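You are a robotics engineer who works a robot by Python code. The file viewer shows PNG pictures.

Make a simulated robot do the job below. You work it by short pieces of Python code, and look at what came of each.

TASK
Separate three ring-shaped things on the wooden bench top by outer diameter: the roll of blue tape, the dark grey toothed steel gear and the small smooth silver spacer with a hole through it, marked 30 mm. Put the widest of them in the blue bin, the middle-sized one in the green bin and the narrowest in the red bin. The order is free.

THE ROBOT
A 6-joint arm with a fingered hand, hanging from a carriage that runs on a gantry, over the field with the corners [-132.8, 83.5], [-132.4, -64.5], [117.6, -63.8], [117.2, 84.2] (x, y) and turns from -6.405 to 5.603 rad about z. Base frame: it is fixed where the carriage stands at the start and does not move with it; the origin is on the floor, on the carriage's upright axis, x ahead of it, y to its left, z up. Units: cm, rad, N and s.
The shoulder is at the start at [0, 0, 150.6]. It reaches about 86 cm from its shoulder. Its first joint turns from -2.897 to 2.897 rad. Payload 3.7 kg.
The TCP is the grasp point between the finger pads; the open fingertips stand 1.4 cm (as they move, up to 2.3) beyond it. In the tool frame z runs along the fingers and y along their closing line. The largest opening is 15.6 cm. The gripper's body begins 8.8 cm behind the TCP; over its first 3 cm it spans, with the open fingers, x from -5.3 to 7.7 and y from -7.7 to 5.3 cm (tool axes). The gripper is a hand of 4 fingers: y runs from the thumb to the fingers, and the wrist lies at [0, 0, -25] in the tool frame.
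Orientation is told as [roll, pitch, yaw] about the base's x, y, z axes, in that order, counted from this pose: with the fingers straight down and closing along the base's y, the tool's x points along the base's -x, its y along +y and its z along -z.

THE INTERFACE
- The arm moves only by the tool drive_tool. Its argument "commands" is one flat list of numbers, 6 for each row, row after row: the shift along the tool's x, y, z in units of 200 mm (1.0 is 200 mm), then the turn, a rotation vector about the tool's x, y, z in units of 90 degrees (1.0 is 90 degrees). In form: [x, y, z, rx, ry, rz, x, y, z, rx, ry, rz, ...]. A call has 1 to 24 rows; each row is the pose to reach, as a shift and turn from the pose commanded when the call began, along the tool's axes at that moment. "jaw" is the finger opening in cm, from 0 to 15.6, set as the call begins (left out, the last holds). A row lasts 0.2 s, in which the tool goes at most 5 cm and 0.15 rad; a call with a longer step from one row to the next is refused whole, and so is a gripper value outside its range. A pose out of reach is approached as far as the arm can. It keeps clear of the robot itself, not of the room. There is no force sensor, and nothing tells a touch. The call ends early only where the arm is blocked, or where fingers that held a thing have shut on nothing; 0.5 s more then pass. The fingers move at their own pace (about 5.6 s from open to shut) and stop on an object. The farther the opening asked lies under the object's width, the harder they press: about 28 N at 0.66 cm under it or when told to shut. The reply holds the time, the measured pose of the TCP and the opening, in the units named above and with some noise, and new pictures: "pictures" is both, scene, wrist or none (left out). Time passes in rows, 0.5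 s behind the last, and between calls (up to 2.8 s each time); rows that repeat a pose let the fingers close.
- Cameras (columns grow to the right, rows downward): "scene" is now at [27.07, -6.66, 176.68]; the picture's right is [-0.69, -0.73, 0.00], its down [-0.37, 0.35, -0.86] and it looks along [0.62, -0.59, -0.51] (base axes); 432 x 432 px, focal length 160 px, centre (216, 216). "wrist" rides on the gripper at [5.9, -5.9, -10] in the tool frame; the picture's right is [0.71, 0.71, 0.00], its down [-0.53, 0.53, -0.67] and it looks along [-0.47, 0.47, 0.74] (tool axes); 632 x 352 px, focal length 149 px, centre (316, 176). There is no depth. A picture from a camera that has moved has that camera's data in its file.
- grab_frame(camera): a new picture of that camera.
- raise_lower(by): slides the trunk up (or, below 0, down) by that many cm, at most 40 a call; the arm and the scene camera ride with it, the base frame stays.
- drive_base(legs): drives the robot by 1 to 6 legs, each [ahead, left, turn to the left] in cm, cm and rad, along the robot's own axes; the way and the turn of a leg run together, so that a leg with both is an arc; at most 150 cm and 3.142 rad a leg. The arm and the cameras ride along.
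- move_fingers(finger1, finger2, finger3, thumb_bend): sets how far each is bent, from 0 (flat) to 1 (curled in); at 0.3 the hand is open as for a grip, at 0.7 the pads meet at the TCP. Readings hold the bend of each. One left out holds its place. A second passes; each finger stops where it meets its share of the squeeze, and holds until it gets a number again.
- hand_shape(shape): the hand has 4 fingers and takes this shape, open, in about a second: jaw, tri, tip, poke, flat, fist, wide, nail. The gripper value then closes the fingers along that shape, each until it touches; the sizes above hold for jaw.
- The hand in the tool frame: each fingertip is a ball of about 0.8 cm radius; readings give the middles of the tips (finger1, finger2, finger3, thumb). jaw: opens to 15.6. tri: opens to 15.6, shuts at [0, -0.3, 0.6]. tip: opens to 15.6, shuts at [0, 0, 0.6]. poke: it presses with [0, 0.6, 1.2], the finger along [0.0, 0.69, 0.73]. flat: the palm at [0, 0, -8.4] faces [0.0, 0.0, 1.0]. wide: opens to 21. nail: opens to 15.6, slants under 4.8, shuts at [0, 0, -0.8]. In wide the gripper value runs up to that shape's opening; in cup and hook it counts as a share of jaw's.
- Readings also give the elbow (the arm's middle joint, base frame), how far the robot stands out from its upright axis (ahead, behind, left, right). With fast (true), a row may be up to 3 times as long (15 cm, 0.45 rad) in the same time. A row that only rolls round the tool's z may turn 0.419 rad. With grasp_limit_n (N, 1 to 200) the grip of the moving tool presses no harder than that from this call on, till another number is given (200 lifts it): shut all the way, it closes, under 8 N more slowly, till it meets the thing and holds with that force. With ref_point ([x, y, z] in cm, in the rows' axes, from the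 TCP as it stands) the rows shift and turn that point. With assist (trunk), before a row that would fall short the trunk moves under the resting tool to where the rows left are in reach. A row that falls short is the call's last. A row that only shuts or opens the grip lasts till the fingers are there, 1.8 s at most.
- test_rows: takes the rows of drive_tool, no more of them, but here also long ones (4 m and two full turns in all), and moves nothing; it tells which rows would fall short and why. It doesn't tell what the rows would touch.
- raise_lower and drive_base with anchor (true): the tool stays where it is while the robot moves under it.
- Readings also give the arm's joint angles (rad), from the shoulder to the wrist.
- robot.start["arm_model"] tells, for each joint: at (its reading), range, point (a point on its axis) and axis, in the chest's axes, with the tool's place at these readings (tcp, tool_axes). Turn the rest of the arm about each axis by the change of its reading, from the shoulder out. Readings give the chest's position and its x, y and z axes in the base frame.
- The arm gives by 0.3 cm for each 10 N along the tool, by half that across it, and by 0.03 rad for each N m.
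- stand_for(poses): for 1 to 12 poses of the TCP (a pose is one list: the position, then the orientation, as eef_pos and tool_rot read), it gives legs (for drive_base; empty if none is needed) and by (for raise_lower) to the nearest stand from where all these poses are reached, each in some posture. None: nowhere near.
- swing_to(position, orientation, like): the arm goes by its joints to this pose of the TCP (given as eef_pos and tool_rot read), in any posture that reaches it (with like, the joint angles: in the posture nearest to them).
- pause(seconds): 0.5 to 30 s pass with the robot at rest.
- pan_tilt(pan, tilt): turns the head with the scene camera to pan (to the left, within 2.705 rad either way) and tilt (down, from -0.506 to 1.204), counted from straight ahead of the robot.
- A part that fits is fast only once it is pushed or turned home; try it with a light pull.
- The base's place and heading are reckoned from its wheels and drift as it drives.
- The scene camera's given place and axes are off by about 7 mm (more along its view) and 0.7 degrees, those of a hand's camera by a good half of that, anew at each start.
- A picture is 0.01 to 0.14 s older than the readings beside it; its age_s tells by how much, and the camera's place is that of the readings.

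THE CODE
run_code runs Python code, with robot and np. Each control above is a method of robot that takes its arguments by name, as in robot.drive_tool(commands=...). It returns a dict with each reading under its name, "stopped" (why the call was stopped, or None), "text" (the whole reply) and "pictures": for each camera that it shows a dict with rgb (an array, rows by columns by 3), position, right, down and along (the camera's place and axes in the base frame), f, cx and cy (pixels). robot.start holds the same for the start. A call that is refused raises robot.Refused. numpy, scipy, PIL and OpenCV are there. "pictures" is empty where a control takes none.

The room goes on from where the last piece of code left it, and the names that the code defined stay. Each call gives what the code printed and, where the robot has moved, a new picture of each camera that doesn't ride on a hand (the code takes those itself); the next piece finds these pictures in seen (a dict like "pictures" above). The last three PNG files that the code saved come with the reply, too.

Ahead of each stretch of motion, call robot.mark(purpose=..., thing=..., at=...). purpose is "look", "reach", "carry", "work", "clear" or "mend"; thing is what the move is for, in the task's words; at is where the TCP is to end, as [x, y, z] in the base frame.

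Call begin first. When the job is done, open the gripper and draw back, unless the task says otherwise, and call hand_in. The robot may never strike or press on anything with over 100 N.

Request:
begin()

```text
The code runs in /workdir/runs/start0.
t: 0.0
eef_pos: [12.43, -49.11, 109.79]
tool_rot: [0.0, -0.001, 0.0]
finger_gap: 15.58
shape: jaw
bend: [0.3, 0.3, 0.3, 0.3]
fingertips: [[8.55, -0.05, 0.61], [-0.03, 8.63, 0.61], [-8.51, -0.01, 0.66], [0.06, -8.53, 0.57]]
joint angles: [1.325, 0.717, 0.0, 1.269, 0.0, -1.986, -2.896]
elbow: [6.28, -24.03, 127.35]
trunk travel left (down, up): [-57.3, 10.6]
robot x, y, heading: [0.21, 0.36, -0.001]
stands out: [30.6, 9.4, 9.4, 58.6]
chest position: [-0.05, -0.03, 150.61]
chest axes: [[1.0, 0.0, 0.0], [0.0, 1.0, 0.0], [0.0, 0.0, 1.0]]
head pan, tilt: [-0.756, 0.541]
at 0 s; pictures: scene
```

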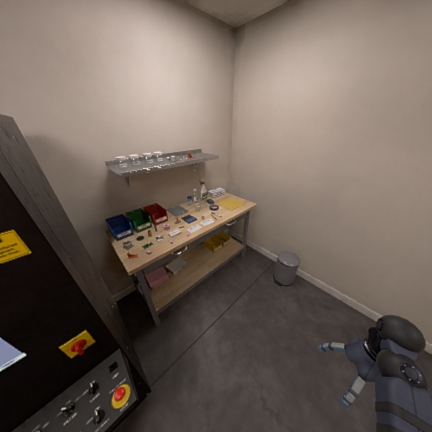

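```python
from PIL import Image
import cv2, json
s=robot.start
for k,v in s.items():
    if k!='pictures': print(k, v)
for k,v in s['pictures'].items():
    print(k,{a:b for a,b in v.items() if a!='rgb'})
p=s['pictures']['scene']
def crop(p,x0,y0,x1,y1,sc,name):
    rgb=p['rgb'] if isinstance(p,dict) else p
    im=Image.fromarray(np.asarray(rgb).astype(np.uint8)).crop((x0,y0,x1,y1)).resize((int((x1-x0)*sc),int((y1-y0)*sc)),Image.BICUBIC)
    im.save(name)
crop(p,90,130,270,330,6,'a.png')
crop(p,0,0,432,432,2.5,'b.png')
```

```text
stopped None
text t: 0.0
eef_pos: [12.43, -49.11, 109.79]
tool_rot: [0.0, -0.001, 0.0]
finger_gap: 15.58
shape: jaw
bend: [0.3, 0.3, 0.3, 0.3]
fingertips: [[8.55, -0.05, 0.61], [-0.03, 8.63, 0.61], [-8.51, -0.01, 0.66], [0.06, -8.53, 0.57]]
joint angles: [1.325, 0.717, 0.0, 1.269, 0.0, -1.986, -2.896]
elbow: [6.28, -24.03, 127.35]
trunk travel left (down, up): [-57.3, 10.6]
robot x, y, heading: [0.21, 0.36, -0.001]
stands out: [30.6, 9.4, 9.4, 58.6]
chest position: [-0.05, -0.03, 150.61]
chest axes: [[1.0, 0.0, 0.0], [0.0, 1.0, 0.0], [0.0, 0.0, 1.0]]
head pan, tilt: [-0.756, 0.541]
t 0.0
eef_pos [12.43, -49.11, 109.79]
tool_rot [0.0, -0.001, 0.0]
finger_gap 15.58
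shape jaw
bend [0.3, 0.3, 0.3, 0.3]
fingertips [[8.55, -0.05, 0.61], [-0.03, 8.63, 0.61], [-8.51, -0.01, 0.66], [0.06, -8.53, 0.57]]
joint angles [1.325, 0.717, 0.0, 1.269, 0.0, -1.986, -2.896]
elbow [6.28, -24.03, 127.35]
trunk travel left (down, up) [-57.3, 10.6]
robot x, y, heading [0.21, 0.36, -0.001]
stands out [30.6, 9.4, 9.4, 58.6]
chest position [-0.05, -0.03, 150.61]
chest axes [[1.0, 0.0, 0.0], [0.0, 1.0, 0.0], [0.0, 0.0, 1.0]]
head pan, tilt [-0.756, 0.541]
arm_model {'at': [1.32418, 0.71663, 0.0, 1.26955, 0.00035, -1.98618, -2.89533], 'range': [[-2.86234, 2.86234], [-1.15192, 2.16421], [0.0, 0.0], [0.03491, 2.56563], [-1.46608, 1.46608], [-2.00713, 2.00713], [-3.00197, 3.00197]], 'point': [[0.0, 0.0, 9.84], [0.0, 0.0, 0.0], [1.63, -6.49, -7.68], [6.09, -24.19, -23.28], [10.74, -42.64, -18.73], [12.37, -49.13, -15.78], [12.37, -49.13, -22.78]], 'axis': [[0.0, 0.0, -1.0], [-0.9697, -0.2442, 0.0], [0.0, 0.0, 0.0], [-0.9697, -0.2442, 0.0], [0.0985, -0.3914, -0.9149], [-0.9698, -0.2438, -0.0002], [0.0002, 0.0, -1.0]], 'slides': [False, False, False, False, False, False, False], 'tcp': [12.37, -49.13, -40.81], 'tool_axes': [[-1.0, -0.0001, -0.0002], [-0.0001, 1.0, 0.0], [0.0002, 0.0, -1.0]]}
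scene {'position': array([ 27.07,  -6.66, 176.68]), 'right': array([-0.6857, -0.7279,  0.    ]), 'down': array([-0.3744,  0.3527, -0.8576]), 'along': array([ 0.6242, -0.588 , -0.5144]), 'f': 159.6, 'cx': 216.0, 'cy': 216.0, 'age_s': 0.015}
wrist {'position': array([  6.42, -55.02, 119.79]), 'right': array([-0.7075,  0.7067,  0.    ]), 'down': array([0.5261, 0.5265, 0.6678]), 'along': array([ 0.4719,  0.4725, -0.7443]), 'f': 148.7, 'cx': 316.0, 'cy': 176.0, 'age_s': 0.033}
at 0 s; pictures: a.png, b.png
```

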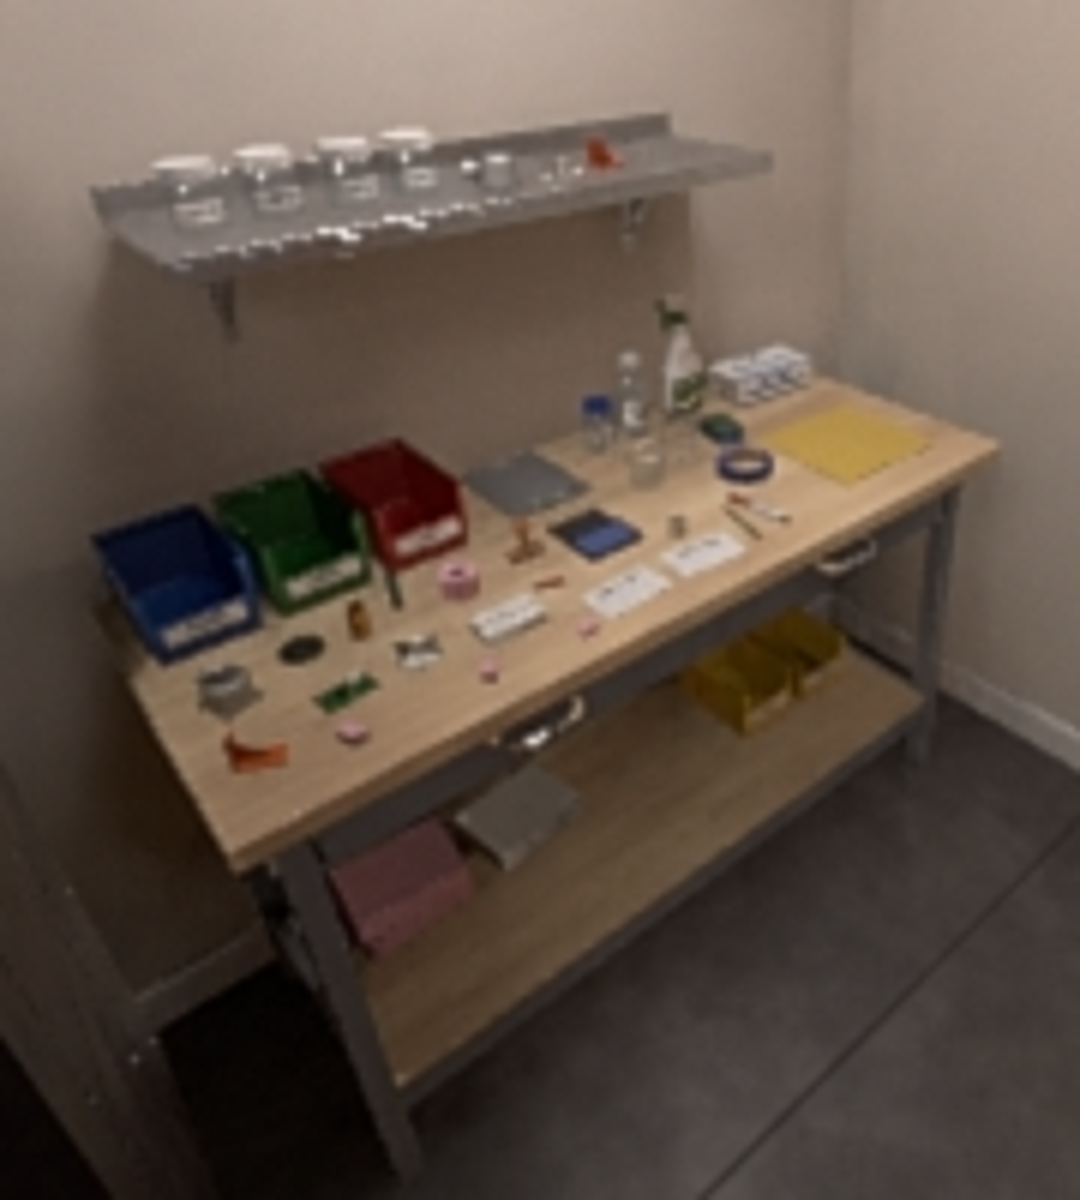

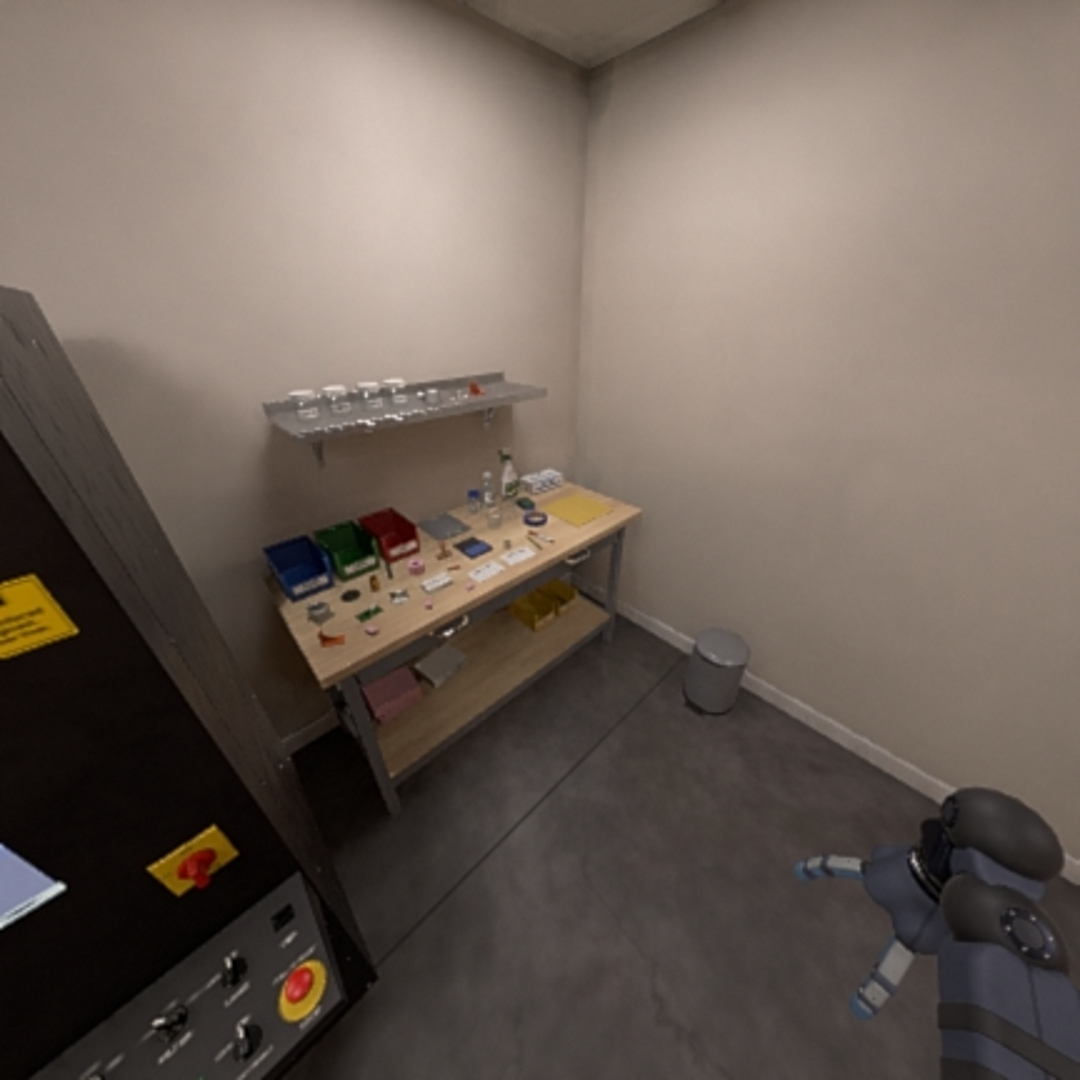

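```python
def ray(p,u,v):
    d=np.array(p['along'])+np.array(p['right'])*(u-p['cx'])/p['f']+np.array(p['down'])*(v-p['cy'])/p['f']
    return d/np.linalg.norm(d)
def onz(p,u,v,z):
    d=ray(p,u,v);o=np.array(p['position']);return o+d*(z-o[2])/d[2]
def proj(p,P):
    d=np.array(P,float)-p['position'];z=d@p['along']
    return np.stack([p['cx']+p['f']*(d@p['right'])/z,p['cy']+p['f']*(d@p['down'])/z],-1)
np.set_printoptions(precision=2,suppress=True)
c=lambda x,y:(90+x/6,130+y/6)
print('leg',onz(p,*c(410,1175),0),onz(p,*c(920,760),0))
print('wall floor',onz(p,*c(160,1030),0),onz(p,*c(1070,775),0), onz(p,940/2.5,805/2.5,0))
print('machine foot',onz(p,378/2.5,978/2.5,0))
for z in (70,75,80,85,90):
    print(z,[onz(p,*c(*q),z) for q in [(232,858),(1000,440),(830,380),(95,605)]])
    print('    tape,gear,spacer',[onz(p,*c(*q),z) for q in [(745,468),(302,650),(678,530)]])
for z in (0,50,80,100,120,150,170):
    print(z,onz(p,378/2.5,978/2.5,z),onz(p,290/2.5,760/2.5,z),onz(p,30/2.5,292/2.5,z))
crop(s['pictures']['wrist'],0,0,632,352,2,'w.png')
```

```text
leg [125.33 -19.82   0.  ] [ 126.24 -156.79    0.  ]
wall floor [181.14   3.19   0.  ] [  97.64 -179.77    0.  ] [ -23.76 -183.26    0.  ]
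machine foot [86.73  4.83  0.  ]
70 [array([139.6 , -14.94,  70.  ]), array([ 141.6 , -198.22,   70.  ]), array([ 196.73, -195.33,   70.  ]), array([217.9 , -16.14,  70.  ])]
    tape,gear,spacer [array([ 174.35, -141.83,   70.  ]), array([177.89, -39.21,  70.  ]), array([ 163.64, -112.65,   70.  ])]
75 [array([134.33, -14.56,  75.  ]), array([ 136.24, -189.24,   75.  ]), array([ 188.78, -186.49,   75.  ]), array([208.95, -15.69,  75.  ])]
    tape,gear,spacer [array([ 167.45, -135.5 ,   75.  ]), array([170.82, -37.68,  75.  ]), array([ 157.24, -107.69,   75.  ])]
80 [array([129.05, -14.17,  80.  ]), array([ 130.87, -180.26,   80.  ]), array([ 180.83, -177.64,   80.  ]), array([200.01, -15.25,  80.  ])]
    tape,gear,spacer [array([ 160.55, -129.16,   80.  ]), array([163.75, -36.16,  80.  ]), array([ 150.84, -102.72,   80.  ])]
85 [array([123.78, -13.78,  85.  ]), array([ 125.5 , -171.29,   85.  ]), array([ 172.88, -168.8 ,   85.  ]), array([191.06, -14.8 ,  85.  ])]
    tape,gear,spacer [array([ 153.65, -122.83,   85.  ]), array([156.68, -34.63,  85.  ]), array([144.44, -97.75,  85.  ])]
90 [array([118.5 , -13.39,  90.  ]), array([ 120.13, -162.31,   90.  ]), array([ 164.92, -159.96,   90.  ]), array([182.12, -14.36,  90.  ])]
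    tape,gear,spacer [array([ 146.74, -116.49,   90.  ]), array([149.61, -33.1 ,  90.  ]), array([138.04, -92.78,  90.  ])]
0 [86.73  4.83  0.  ] [178.72   4.53   0.  ] [-16398.67  -1173.9       0.  ]
50 [69.85  1.58 50.  ] [135.8    1.37  50.  ] [-11750.23   -843.58     50.  ]
80 [59.72 -0.37 80.  ] [110.05  -0.53  80.  ] [-8961.16  -645.38    80.  ]
100 [ 52.96  -1.67 100.  ] [ 92.89  -1.8  100.  ] [-7101.78  -513.25   100.  ]
120 [ 46.21  -2.97 120.  ] [ 75.72  -3.07 120.  ] [-5242.41  -381.12   120.  ]
150 [ 36.08  -4.92 150.  ] [ 49.97  -4.97 150.  ] [-2453.34  -182.92   150.  ]
170 [ 29.33  -6.23 170.  ] [ 32.8   -6.24 170.  ] [-593.96  -50.79  170.  ]
at 0 s; pictures: w.png
```

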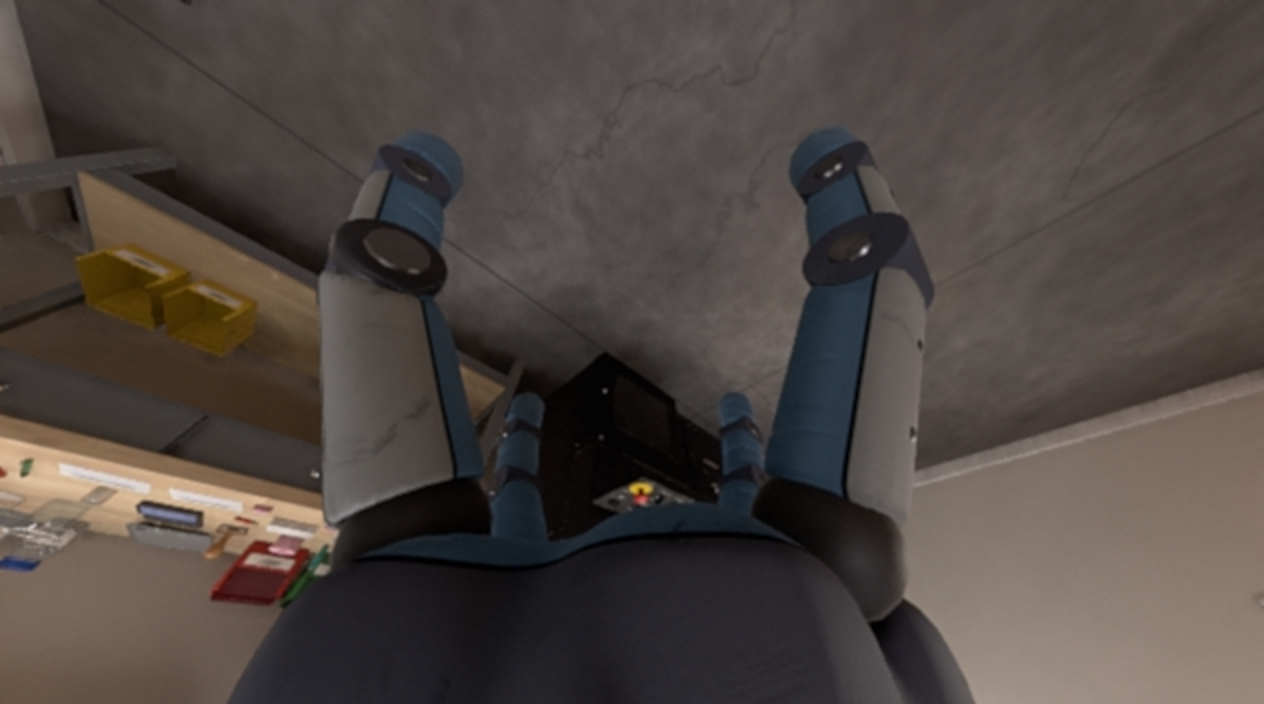

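```python
def tri(obs):
    A=np.zeros((3,3));b=np.zeros(3)
    for p_,u,v in obs:
        d=ray(p_,u,v);M=np.eye(3)-np.outer(d,d);A+=M;b+=M@p_['position']
    X=np.linalg.solve(A,b)
    return X,[np.round(proj(p_,X)-[u,v],1) for p_,u,v in obs]
w0=s['pictures']['wrist'];p0=p
print('pink ring',tri([(p0,*c(458,580)),(w0,287/2,546/2)]))
print('red label',tri([(p0,*c(428,535)),(w0,270/2,563/2)]))
print('card',tri([(p0,*c(626,592)),(w0,206/2,500/2)]))
print('card2',tri([(p0,*c(704,553)),(w0,104/2,479/2)]))
def onx(p,u,v,x):
    d=ray(p,u,v);o=np.array(p['position']);return o+d*(x-o[0])/d[0]
print('shelf back',onx(p0,*c(100,222),182),onx(p0,*c(668,135),182))
for z in (125,130,135): print(onz(p0,*c(172,275),z),onz(p0,*c(772,158),z))
```

```text
pink ring (array([144.71, -55.47,  93.8 ]), [array([-0.1,  0.2]), array([-0.4,  0.2])])
red label (array([155.51, -56.48,  96.34]), [array([-0.2,  0.3]), array([-0.8,  0.3])])
card (array([128.05, -74.37,  91.12]), [array([-0.,  0.]), array([-0.1,  0.1])])
card2 (array([127.77, -89.78,  91.36]), [array([-0.1,  0.1]), array([-0.8,  0.2])])
shelf back [182.   -31.99 144.5 ] [ 182.   -129.21  144.59]
[223.81 -46.96 125.  ] [ 227.81 -201.88  125.  ]
[204.77 -43.07 130.  ] [ 208.39 -182.99  130.  ]
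[185.74 -39.17 135.  ] [ 188.97 -164.11  135.  ]
at 0 s; pictures: none, as the robot has not moved
```

```python
robot.mark(purpose="reach",thing="the ring-shaped things on the bench top",at=[122,-110,110])
r=robot.drive_base(legs=[[110,-62,0]])
print(r['text'])
p1=r['pictures']['scene']
crop(p1,0,0,432,432,2.5,'b.png')
```

```text
t: 6.3
eef_pos: [119.7, -112.1, 109.79]
tool_rot: [-0.001, 0.0, -0.016]
finger_gap: 15.58
shape: jaw
bend: [0.3, 0.3, 0.3, 0.3]
fingertips: [[8.55, -0.05, 0.61], [-0.03, 8.63, 0.61], [-8.51, -0.01, 0.66], [0.06, -8.53, 0.57]]
joint angles: [1.325, 0.717, 0.0, 1.269, 0.0, -1.986, -2.896]
elbow: [113.99, -87.08, 127.42]
trunk travel left (down, up): [-57.3, 10.6]
robot x, y, heading: [108.26, -62.81, -0.019]
stands out: [30.6, 9.4, 9.4, 58.6]
chest position: [108.18, -62.71, 150.7]
chest axes: [[0.9998, -0.0179, -0.0001], [0.0179, 0.9998, 0.0], [0.0001, 0.0, 1.0]]
head pan, tilt: [-0.756, 0.541]
at 6 s; pictures: scene, b.png
```

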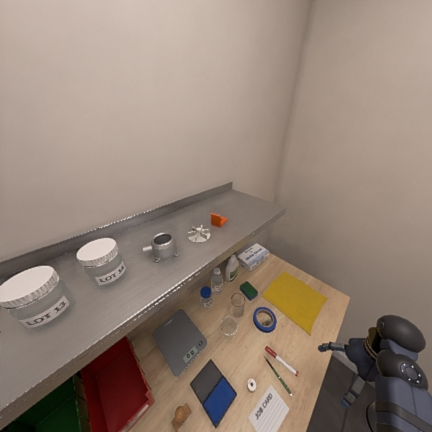

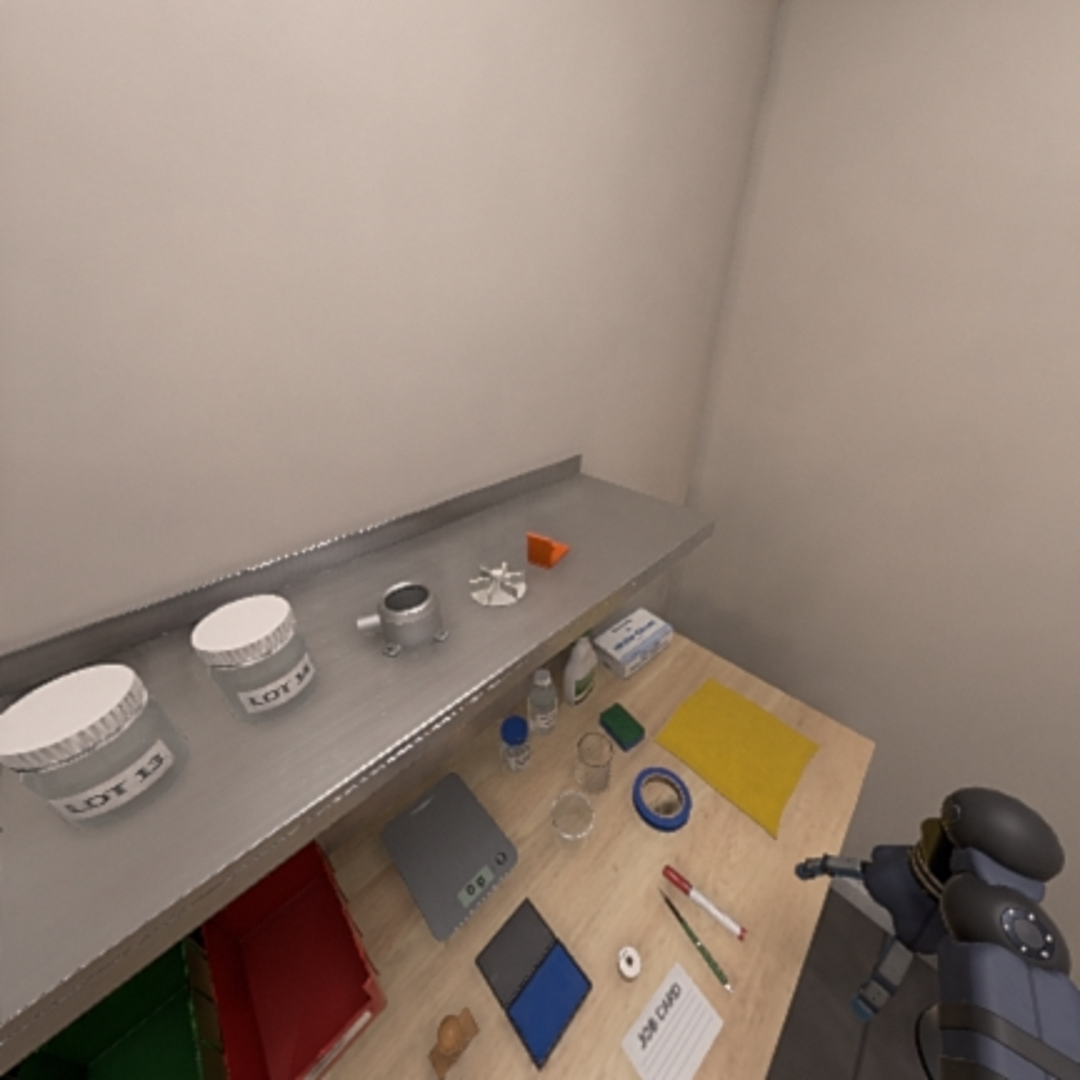

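```python
def avg(cam,n=8):
    fr=[robot.grab_frame(camera=cam)['pictures'][cam] for _ in range(n)]
    q=dict(fr[-1]);q['rgb']=np.mean([f['rgb'].astype(float) for f in fr],0)
    for k in ('position','right','down','along'): q[k]=np.mean([f[k] for f in fr],0)
    return q
p1=avg('scene',4)
w1=avg('wrist',4)
robot.mark(purpose="look",thing="the tape, the gear, the spacer and the three bins",at=[119.7,-112.1,109.8])
r=robot.pan_tilt(pan=-0.1,tilt=1.2)
print(r['text'])
p2=avg('scene',6)
print({a:b for a,b in p2.items() if a!='rgb'})
crop(p2,0,0,432,432,2.5,'b.png')
crop(w1,0,0,632,352,2,'w.png')
```

```text
t: 7.8
eef_pos: [119.73, -112.11, 109.8]
tool_rot: [-0.001, 0.0, -0.016]
finger_gap: 15.58
shape: jaw
bend: [0.3, 0.3, 0.3, 0.3]
fingertips: [[8.55, -0.05, 0.61], [-0.03, 8.63, 0.61], [-8.51, -0.01, 0.66], [0.06, -8.53, 0.57]]
joint angles: [1.325, 0.717, 0.0, 1.269, 0.0, -1.986, -2.896]
elbow: [113.99, -87.08, 127.42]
trunk travel left (down, up): [-57.3, 10.6]
robot x, y, heading: [108.27, -62.81, -0.019]
stands out: [29.5, 9.4, 9.4, 58.6]
chest position: [108.2, -62.71, 150.7]
chest axes: [[0.9998, -0.0179, 0.0], [0.0179, 0.9998, 0.0], [0.0, 0.0, 1.0]]
head pan, tilt: [-0.099, 1.199]
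{'position': array([134.08, -63.82, 171.35]), 'right': array([-0.12, -0.99,  0.  ]), 'down': array([-0.93,  0.11, -0.36]), 'along': array([ 0.36, -0.04, -0.93]), 'f': 159.6, 'cx': 216.0, 'cy': 216.0, 'age_s': 0.031}
at 8 s; pictures: scene, b.png, w.png
```

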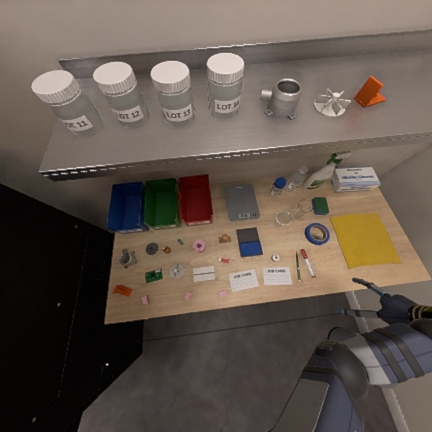

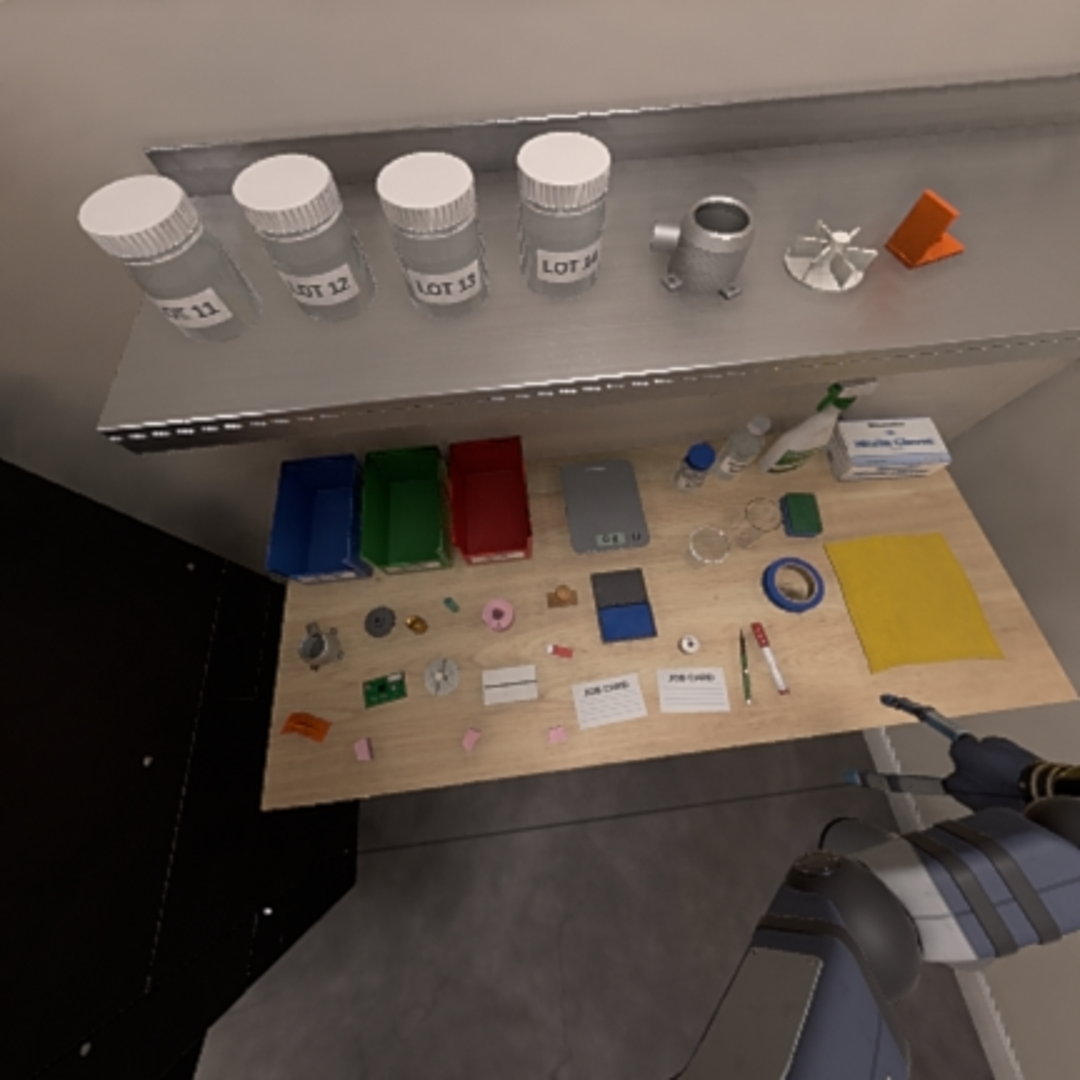

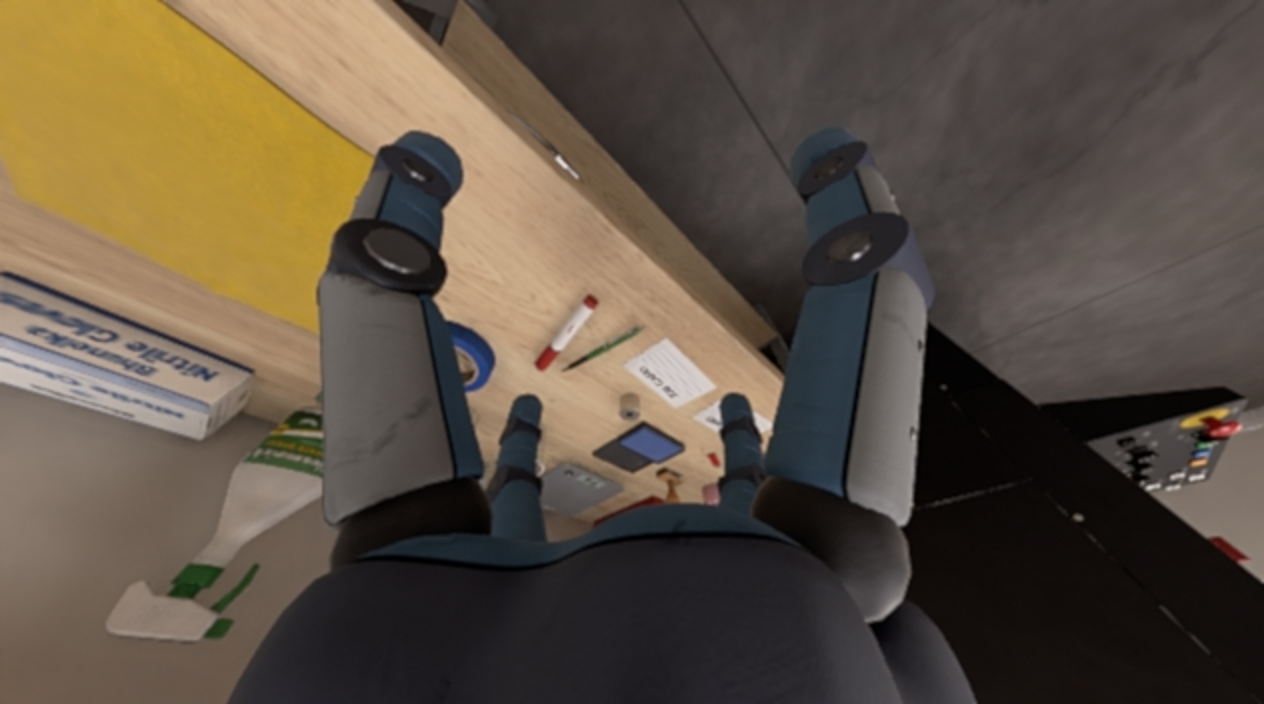

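```python
crop(p2,100,165,240,325,7,'a.png')
crop(p2,220,160,360,310,7,'b.png')
crop(w1,210,130,390,270,6,'w.png')
```

```text
at 8 s; pictures: a.png, b.png, w.png
```

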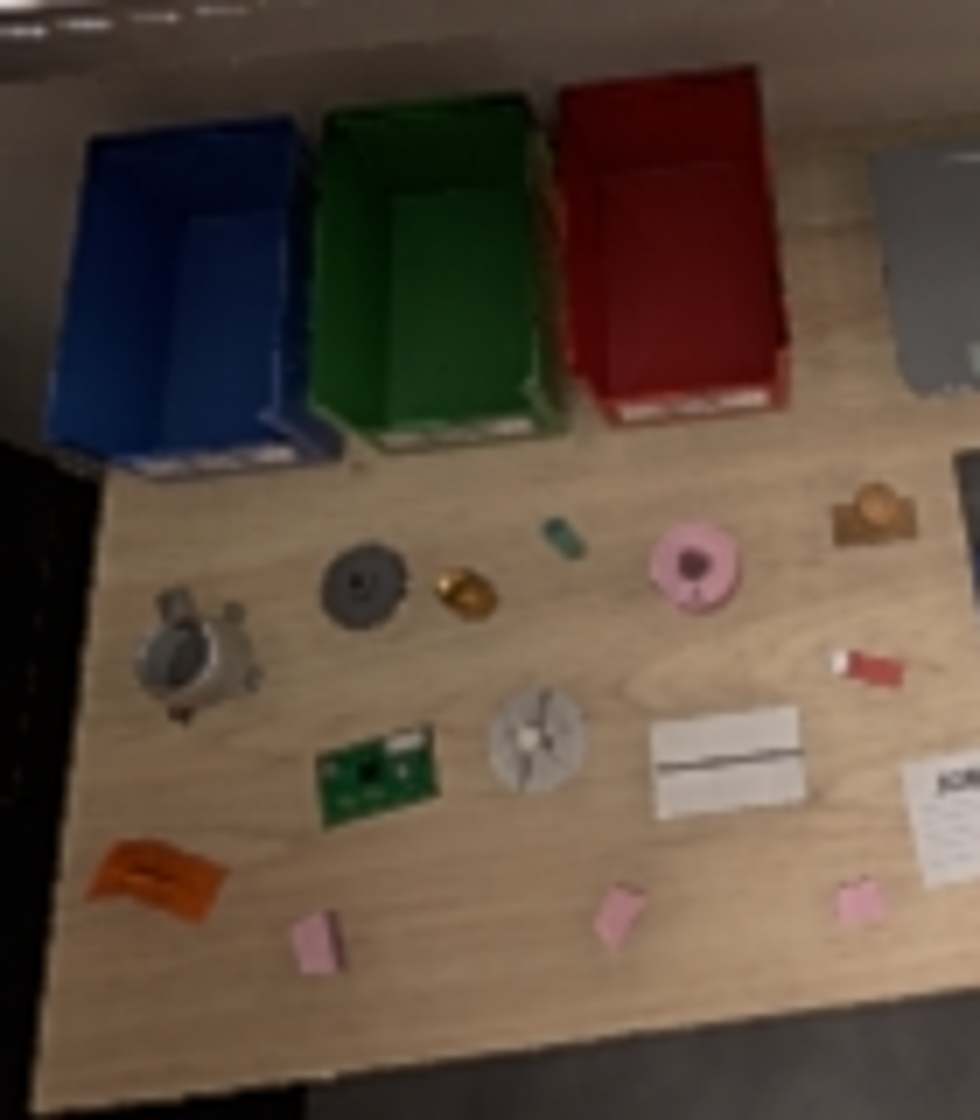

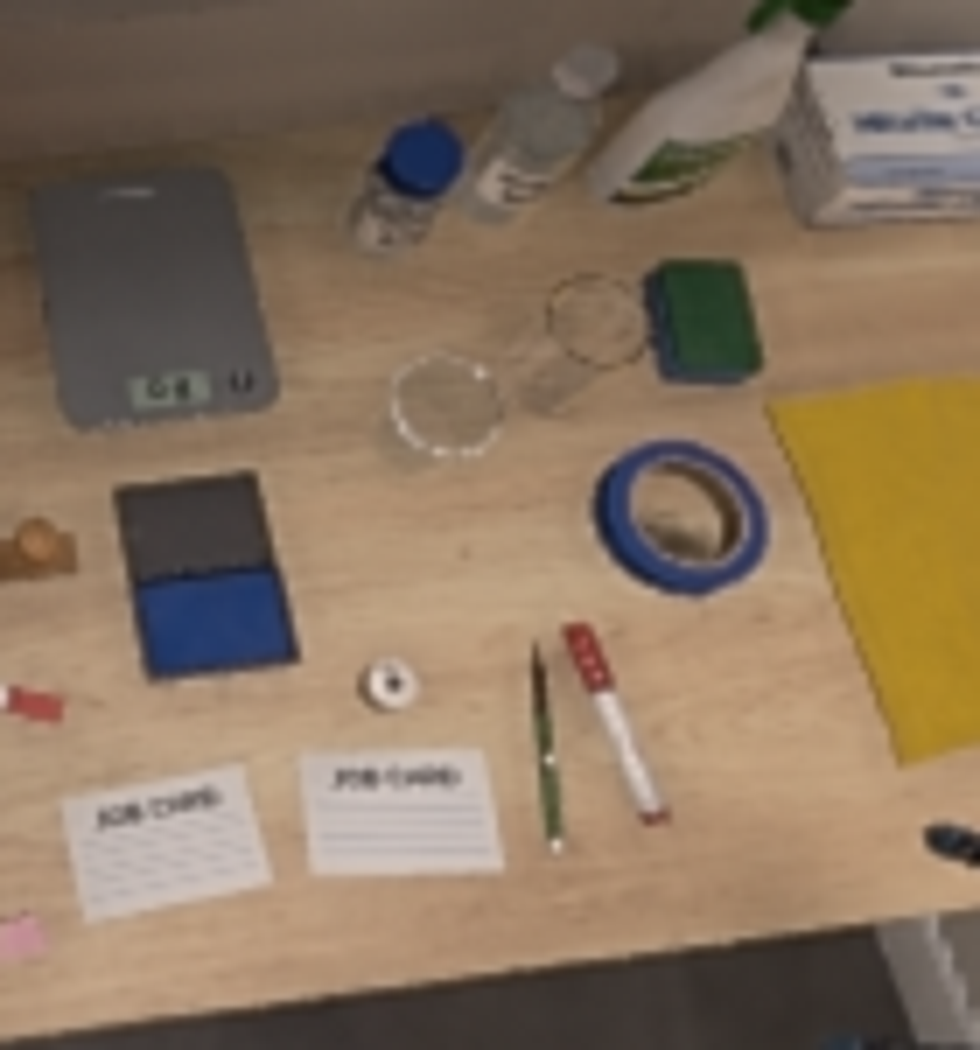

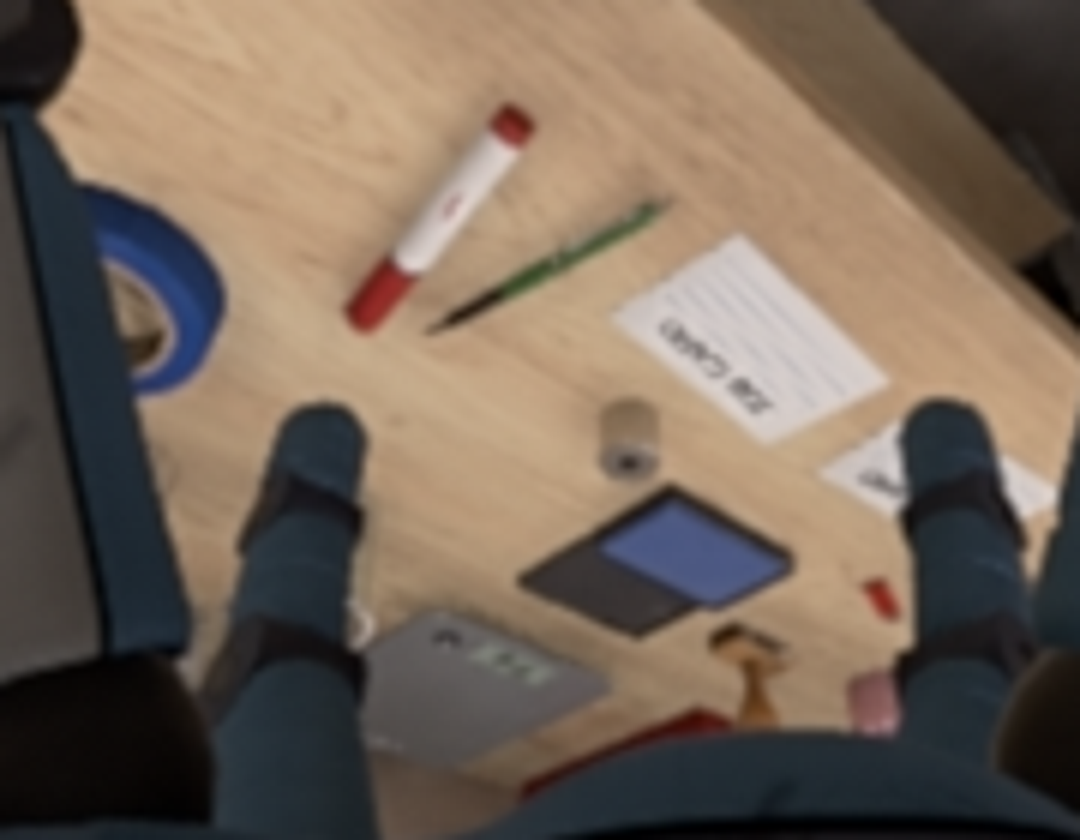

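```python
A=lambda x,y:(100+x/7,165+y/7)
B=lambda x,y:(220+x/7,160+y/7)
W=lambda x,y:(210+x/6,130+y/6)
S=lambda x,y:(x/2.5,y/2.5)
pairs={'card_fr':(B(483,749),W(612,316),S(679,962)),'card_nr':(B(504,872),W(739,232),S(723,1023)),'card_fl':(B(299,751),W(768,444),S(621,1043)),'card_nl':(B(311,874),W(890,380),None),
'card2_fr':(B(245,765),W(818,471),None),
'pad_nr':(B(300,662),W(672,487),S(593,987)),'pad_nl':(B(149,680),W(795,560),S(541,1068)),'pad_fr':(B(256,471),W(518,580),S(527,898)),'pad_fl':(B(112,489),W(637,637),S(475,961)),
'spacer_top':(B(393,682),W(628,461),S(630,962)),'pen_tip':(B(535,640),W(425,334),S(660,888))}
for k,(a,b,c_) in pairs.items():
    print(k,tri([(p2,*a),(w1,*b)]), tri([(p1,*c_),(w1,*b)]) if c_ else '')
```

```text
card_fr (array([134.87, -99.2 ,  90.97]), [array([-0.1,  0.2]), array([-0.3,  0.1])]) (array([134.47, -98.65,  90.63]), [array([-0.6, -2.3]), array([ 2.2, -0.5])])
card_nr (array([127.4 , -98.57,  90.91]), [array([ 0.1, -0.5]), array([ 0.8, -0.3])]) (array([127.3 , -97.76,  90.09]), [array([-1.3, -3.3]), array([ 2.9, -0.8])])
card_fl (array([136.24, -86.71,  90.72]), [array([-0. ,  0.1]), array([-0.2,  0.1])]) (array([136.02, -85.97,  90.26]), [array([-0.6, -2.5]), array([ 1.6, -0.4])])
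card_nl (array([128.73, -85.94,  90.47]), [array([ 0.1, -0.4]), array([ 0.6, -0.2])]) 
card2_fr (array([135.85, -82.88,  90.69]), [array([ 0., -0.]), array([-0.,  0.])]) 
pad_nr (array([142.08, -87.99,  91.1 ]), [array([-0.1,  0.2]), array([-0.3,  0.1])]) (array([141.92, -87.25,  90.62]), [array([-0.4, -2.3]), array([ 1.6, -0.4])])
pad_nl (array([142.16, -77.25,  91.08]), [array([-0. ,  0.1]), array([-0.1,  0. ])]) (array([142.01, -76.65,  90.77]), [array([-0.3, -2.1]), array([ 1.1, -0.3])])
pad_fr (array([156.12, -87.73,  90.94]), [array([-0.3,  0.5]), array([-0.8,  0.3])]) (array([155.93, -87.14,  90.55]), [array([ 0. , -1.1]), array([ 0.9, -0.3])])
pad_fl (array([156.23, -76.95,  90.82]), [array([-0.1,  0.1]), array([-0.2,  0.1])]) (array([156.06, -76.44,  90.56]), [array([ 0.1, -1.6]), array([ 1. , -0.3])])
spacer_top (array([139.85, -93.36,  93.28]), [array([-0. ,  0.1]), array([-0.1,  0. ])]) (array([139.57, -92.74,  92.9 ]), [array([-0.5, -2.5]), array([ 2.1, -0.5])])
pen_tip (array([ 141.55, -104.75,   91.21]), [array([-0.2,  0.3]), array([-0.6,  0.2])]) (array([ 141.08, -104.3 ,   91.  ]), [array([-0.2, -1.6]), array([ 1.8, -0.4])])
at 8 s; pictures: none, as the robot has not moved
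```

```python
from PIL import ImageDraw
def ortho(p,z,xr,yr,sc,name=None,grid=5):
    xs=xr[1]-(np.arange(int((xr[1]-xr[0])*sc))+.5)/sc; ys=yr[1]-(np.arange(int((yr[1]-yr[0])*sc))+.5)/sc
    X,Y=np.meshgrid(xs,ys,indexing='ij');P=np.stack([X,Y,np.full_like(X,z)],-1)
    uv=proj(p,P)-.5
    uv[((P-p['position'])@p['along'])<0]=-10
    im=cv2.remap(np.asarray(p['rgb']).astype(np.float32),uv[...,0].astype(np.float32),uv[...,1].astype(np.float32),cv2.INTER_CUBIC)
    im=np.clip(im,0,255)
    if name:
        I=Image.fromarray(im.astype(np.uint8));d=ImageDraw.Draw(I,'RGBA')
        for x in np.arange(np.ceil(xr[0]/grid)*grid,xr[1],grid):
            d.line([(0,(xr[1]-x)*sc),(I.width,(xr[1]-x)*sc)],fill=(0,255,255,70));d.text((2,(xr[1]-x)*sc),'%g'%x,fill=(255,255,0))
        for y in np.arange(np.ceil(yr[0]/grid)*grid,yr[1],grid):
            d.line([((yr[1]-y)*sc,0),((yr[1]-y)*sc,I.height)],fill=(0,255,255,70));d.text(((yr[1]-y)*sc+2,2),'%g'%y,fill=(255,255,0))
        I.save(name)
    return im
ortho(p2,90.3,(115,185),(-80,-10),14,'a.png');ortho(p2,90.3,(115,185),(-145,-75),14,'b.png');ortho(p1,90.3,(115,185),(-145,-75),14,'c.png')
print('shelf FL',tri([(p2,100/2.5,430/2.5),(p0,*c(168,268))]))
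print('shelf FR',tri([(p1,713/2.5,521/2.5),(p0,*c(772,153))]))
print('blue back-left top',tri([(p2,*A(88,138)),(p0,*c(92,538))]))
print('red back-right top',tri([(p2,*A(757,65)),(p0,*c(395,438))]))
print('red front-right top',tri([(p2,*A(790,348)),(p0,*c(460,483))]))
print('beaker top',tri([(p2,*B(448,405)),(p0,*c(648,448))]))
```

```text
shelf FL (array([156.95, -32.49, 144.49]), [array([7.1, 4.2]), array([-1.4, -1.3])])
shelf FR (array([ 157.83, -133.86,  143.92]), [array([-0.1,  0.1]), array([ 0., -0.])])
blue back-left top (array([184.31, -16.96, 100.43]), [array([1.6, 1. ]), array([-1. , -0.5])])
red back-right top (array([186.18, -66.  ,  99.39]), [array([0.5, 0.3]), array([-0.3, -0. ])])
red front-right top (array([162.5 , -66.04,  99.53]), [array([0.8, 0.4]), array([-0.4, -0. ])])
beaker top (array([ 158.48, -102.11,   94.83]), [array([0.7, 0.1]), array([-0.3,  0.1])])
at 8 s; pictures: a.png, b.png, c.png
```

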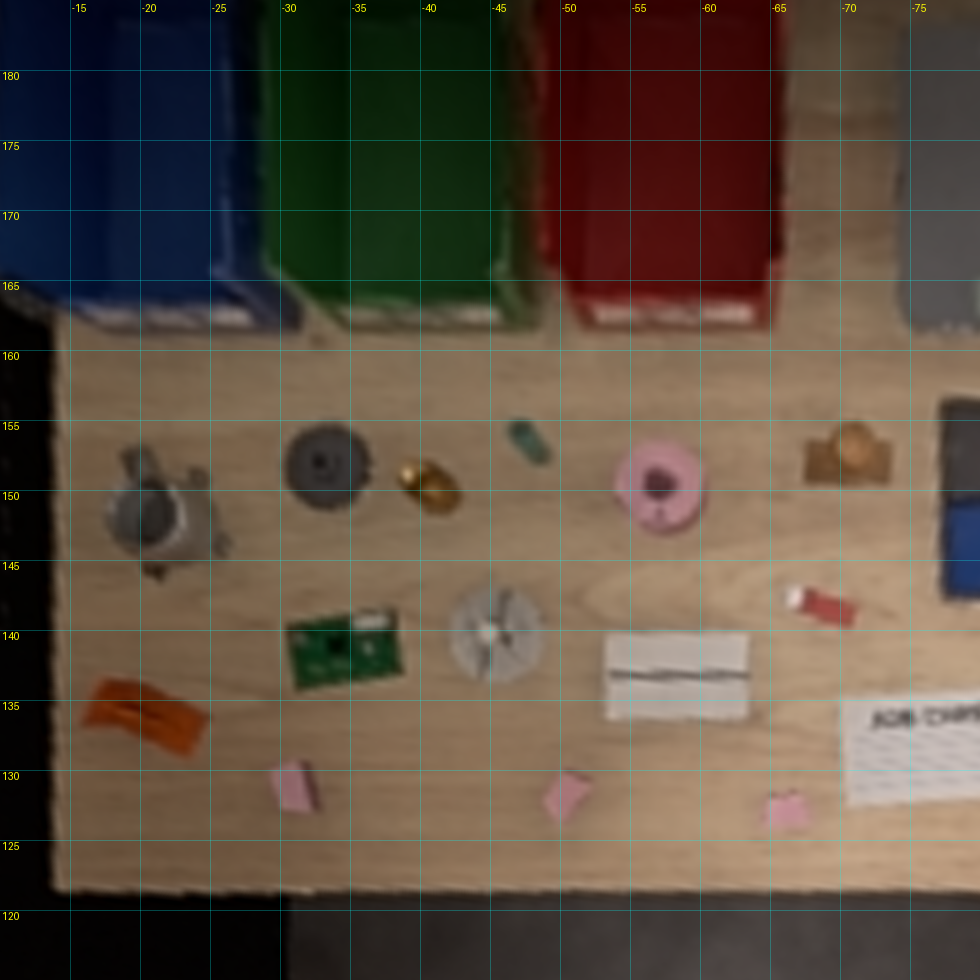

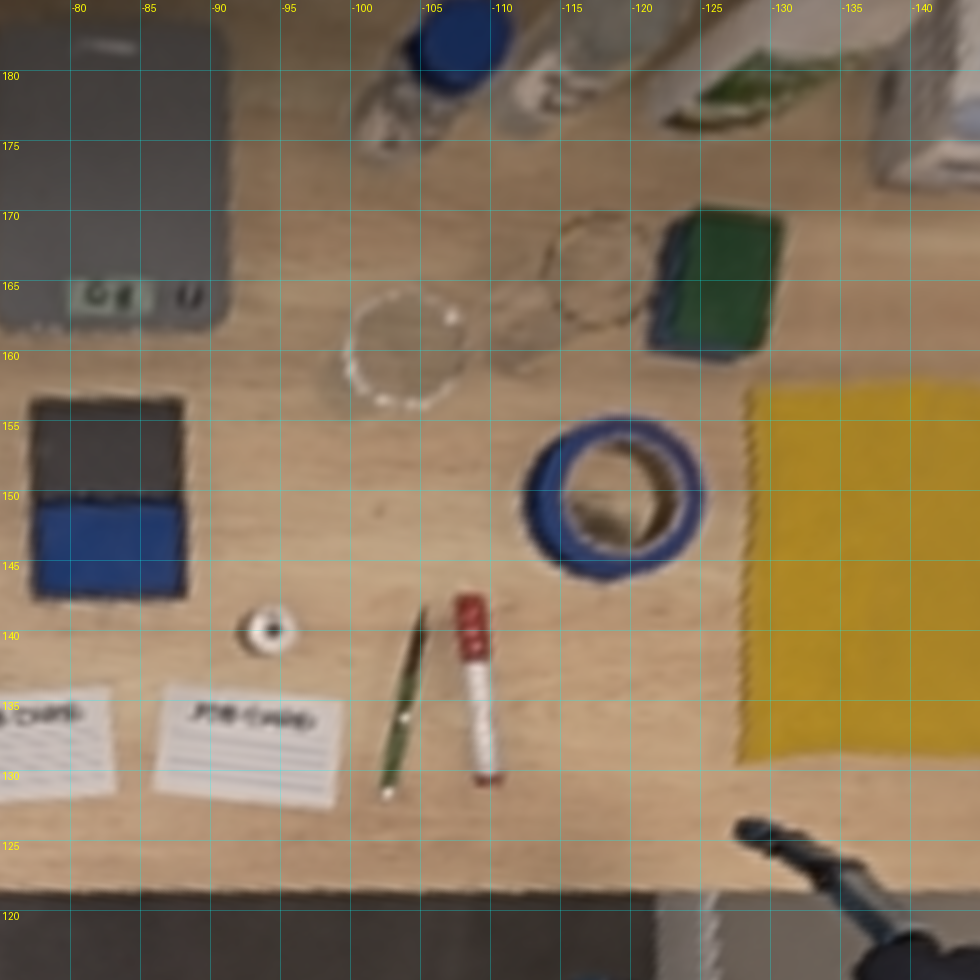

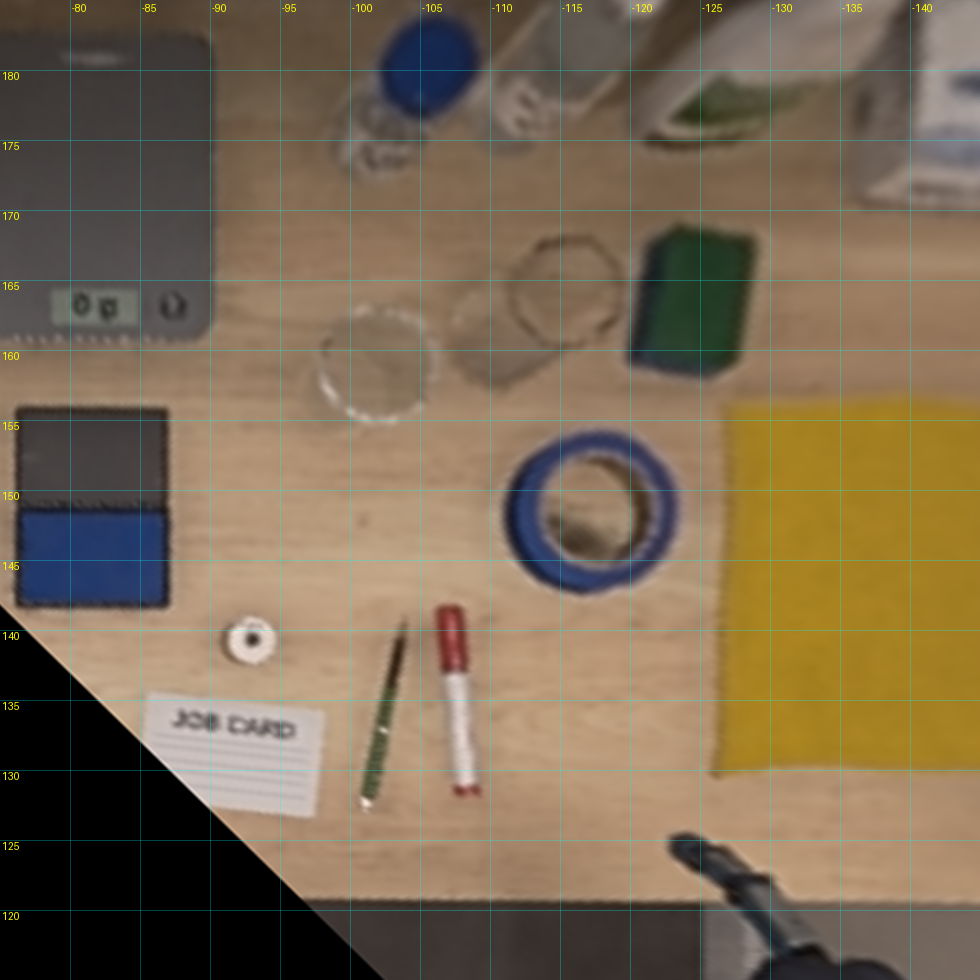

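```python
from scipy.spatial.transform import Rotation as Rot
from scipy.optimize import least_squares
def corr(p,e):
    Rm=np.stack([p['right'],p['down'],p['along']],1)
    u,_,vt=np.linalg.svd(Rm);Rm=u@vt
    q=dict(p);R2=Rm@Rot.from_rotvec(e[:3]).as_matrix()
    q['position']=p['position']+Rm@e[3:6];q['right'],q['down'],q['along']=R2.T
    return q
def match(pa,pb,z,pts,half=2.5,srch=3,sc=6,ca=None,cb=None,thr=.75):
    out=[];ca=ca or pa;cb=cb or pb
    for x,y in pts:
        a=ortho(ca,z,(x-half,x+half),(y-half,y+half),sc);h=half+srch
        b=ortho(cb,z,(x-h,x+h),(y-h,y+h),sc)
        a=cv2.GaussianBlur(a,(0,0),1.2);b=cv2.GaussianBlur(b,(0,0),1.2)
        m=cv2.matchTemplate(b,a,cv2.TM_CCOEFF_NORMED);i,j=np.unravel_index(m.argmax(),m.shape)
        if m.max()<thr or i in(0,m.shape[0]-1) or j in(0,m.shape[1]-1): print('skip',x,y,m.max());continue
        di=.5*(m[i-1,j]-m[i+1,j])/(m[i-1,j]-2*m[i,j]+m[i+1,j]);dj=.5*(m[i,j-1]-m[i,j+1])/(m[i,j-1]-2*m[i,j]+m[i,j+1])
        dx=srch-(i+di)/sc;dy=srch-(j+dj)/sc
        print((x,y),round(float(m.max()),2),round(dx,2),round(dy,2))
        out.append((pa,proj(ca,[x,y,z]),pb,proj(cb,[x+dx,y+dy,z])))
    return out
for q in (p1,p2): q['cam']=0
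w1['cam']=1
M=match(p2,p1,90.3,[(135,-99.3),(127.4,-98.7),(136,-87),(133.5,-93),(130.5,-127.8),(157.5,-128.3),(156.5,-77),(156.5,-88),(131,-152),(157.5,-152)])
M+=match(p2,w1,90.3,[(135,-99.3),(127.4,-98.7),(136,-87),(133.5,-93),(128.6,-86),(135.8,-83),(157.5,-152),(131,-152)],half=1.8)
ortho(w1,90.3,(115,185),(-165,-75),11,'a.png');ortho(p2,90.3,(115,185),(-165,-75),11,'b.png')
crop(w1,150,40,480,280,3.5,'w.png')
R0=np.diag([-1.,1,-1])
def Rof(rpy): return Rot.from_euler('xyz',rpy).as_matrix()@R0
def tips(r): return np.array(r['eef_pos'])+np.array(r['fingertips'])@Rof(r['tool_rot']).T
print(proj(w1,tips(r)),proj(p1,tips(r))*2.5,proj(p2,tips(r))*2.5)
print((proj(w1,tips(r))-[150,40])*3.5)
```

```text
(135, -99.3) 0.98 -0.66 1.31
(127.4, -98.7) 0.99 -0.59 1.36
(136, -87) 0.84 -0.27 0.97
(133.5, -93) 0.97 -0.63 1.23
(130.5, -127.8) 0.99 -0.9 1.77
(157.5, -128.3) 0.99 -1.06 1.48
(156.5, -77) 0.99 -0.54 1.11
(156.5, -88) 0.99 -0.65 1.04
skip 131 -152 0.99324006
(157.5, -152) 1.0 -1.38 2.66
(135, -99.3) 0.99 0.47 0.84
(127.4, -98.7) 0.99 0.75 0.75
(136, -87) 0.97 0.49 0.57
(133.5, -93) 0.95 0.43 0.61
(128.6, -86) 0.99 0.55 0.38
(135.8, -83) 0.98 0.42 0.44
skip 157.5 -152 0.9336797
skip 131 -152 0.0
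[[412.49  91.23]
 [368.34 207.8 ]
 [265.45 207.09]
 [221.65  91.92]] [[953.37 994.56]
 [844.21 991.05]
 [790.85 862.97]
 [879.33 865.9 ]] [[930.14 836.9 ]
 [840.57 769.54]
 [876.09 696.3 ]
 [961.39 755.92]]
[[918.71 179.32]
 [764.18 587.3 ]
 [404.07 584.81]
 [250.79 181.72]]
at 8 s; pictures: a.png, b.png, w.png
```

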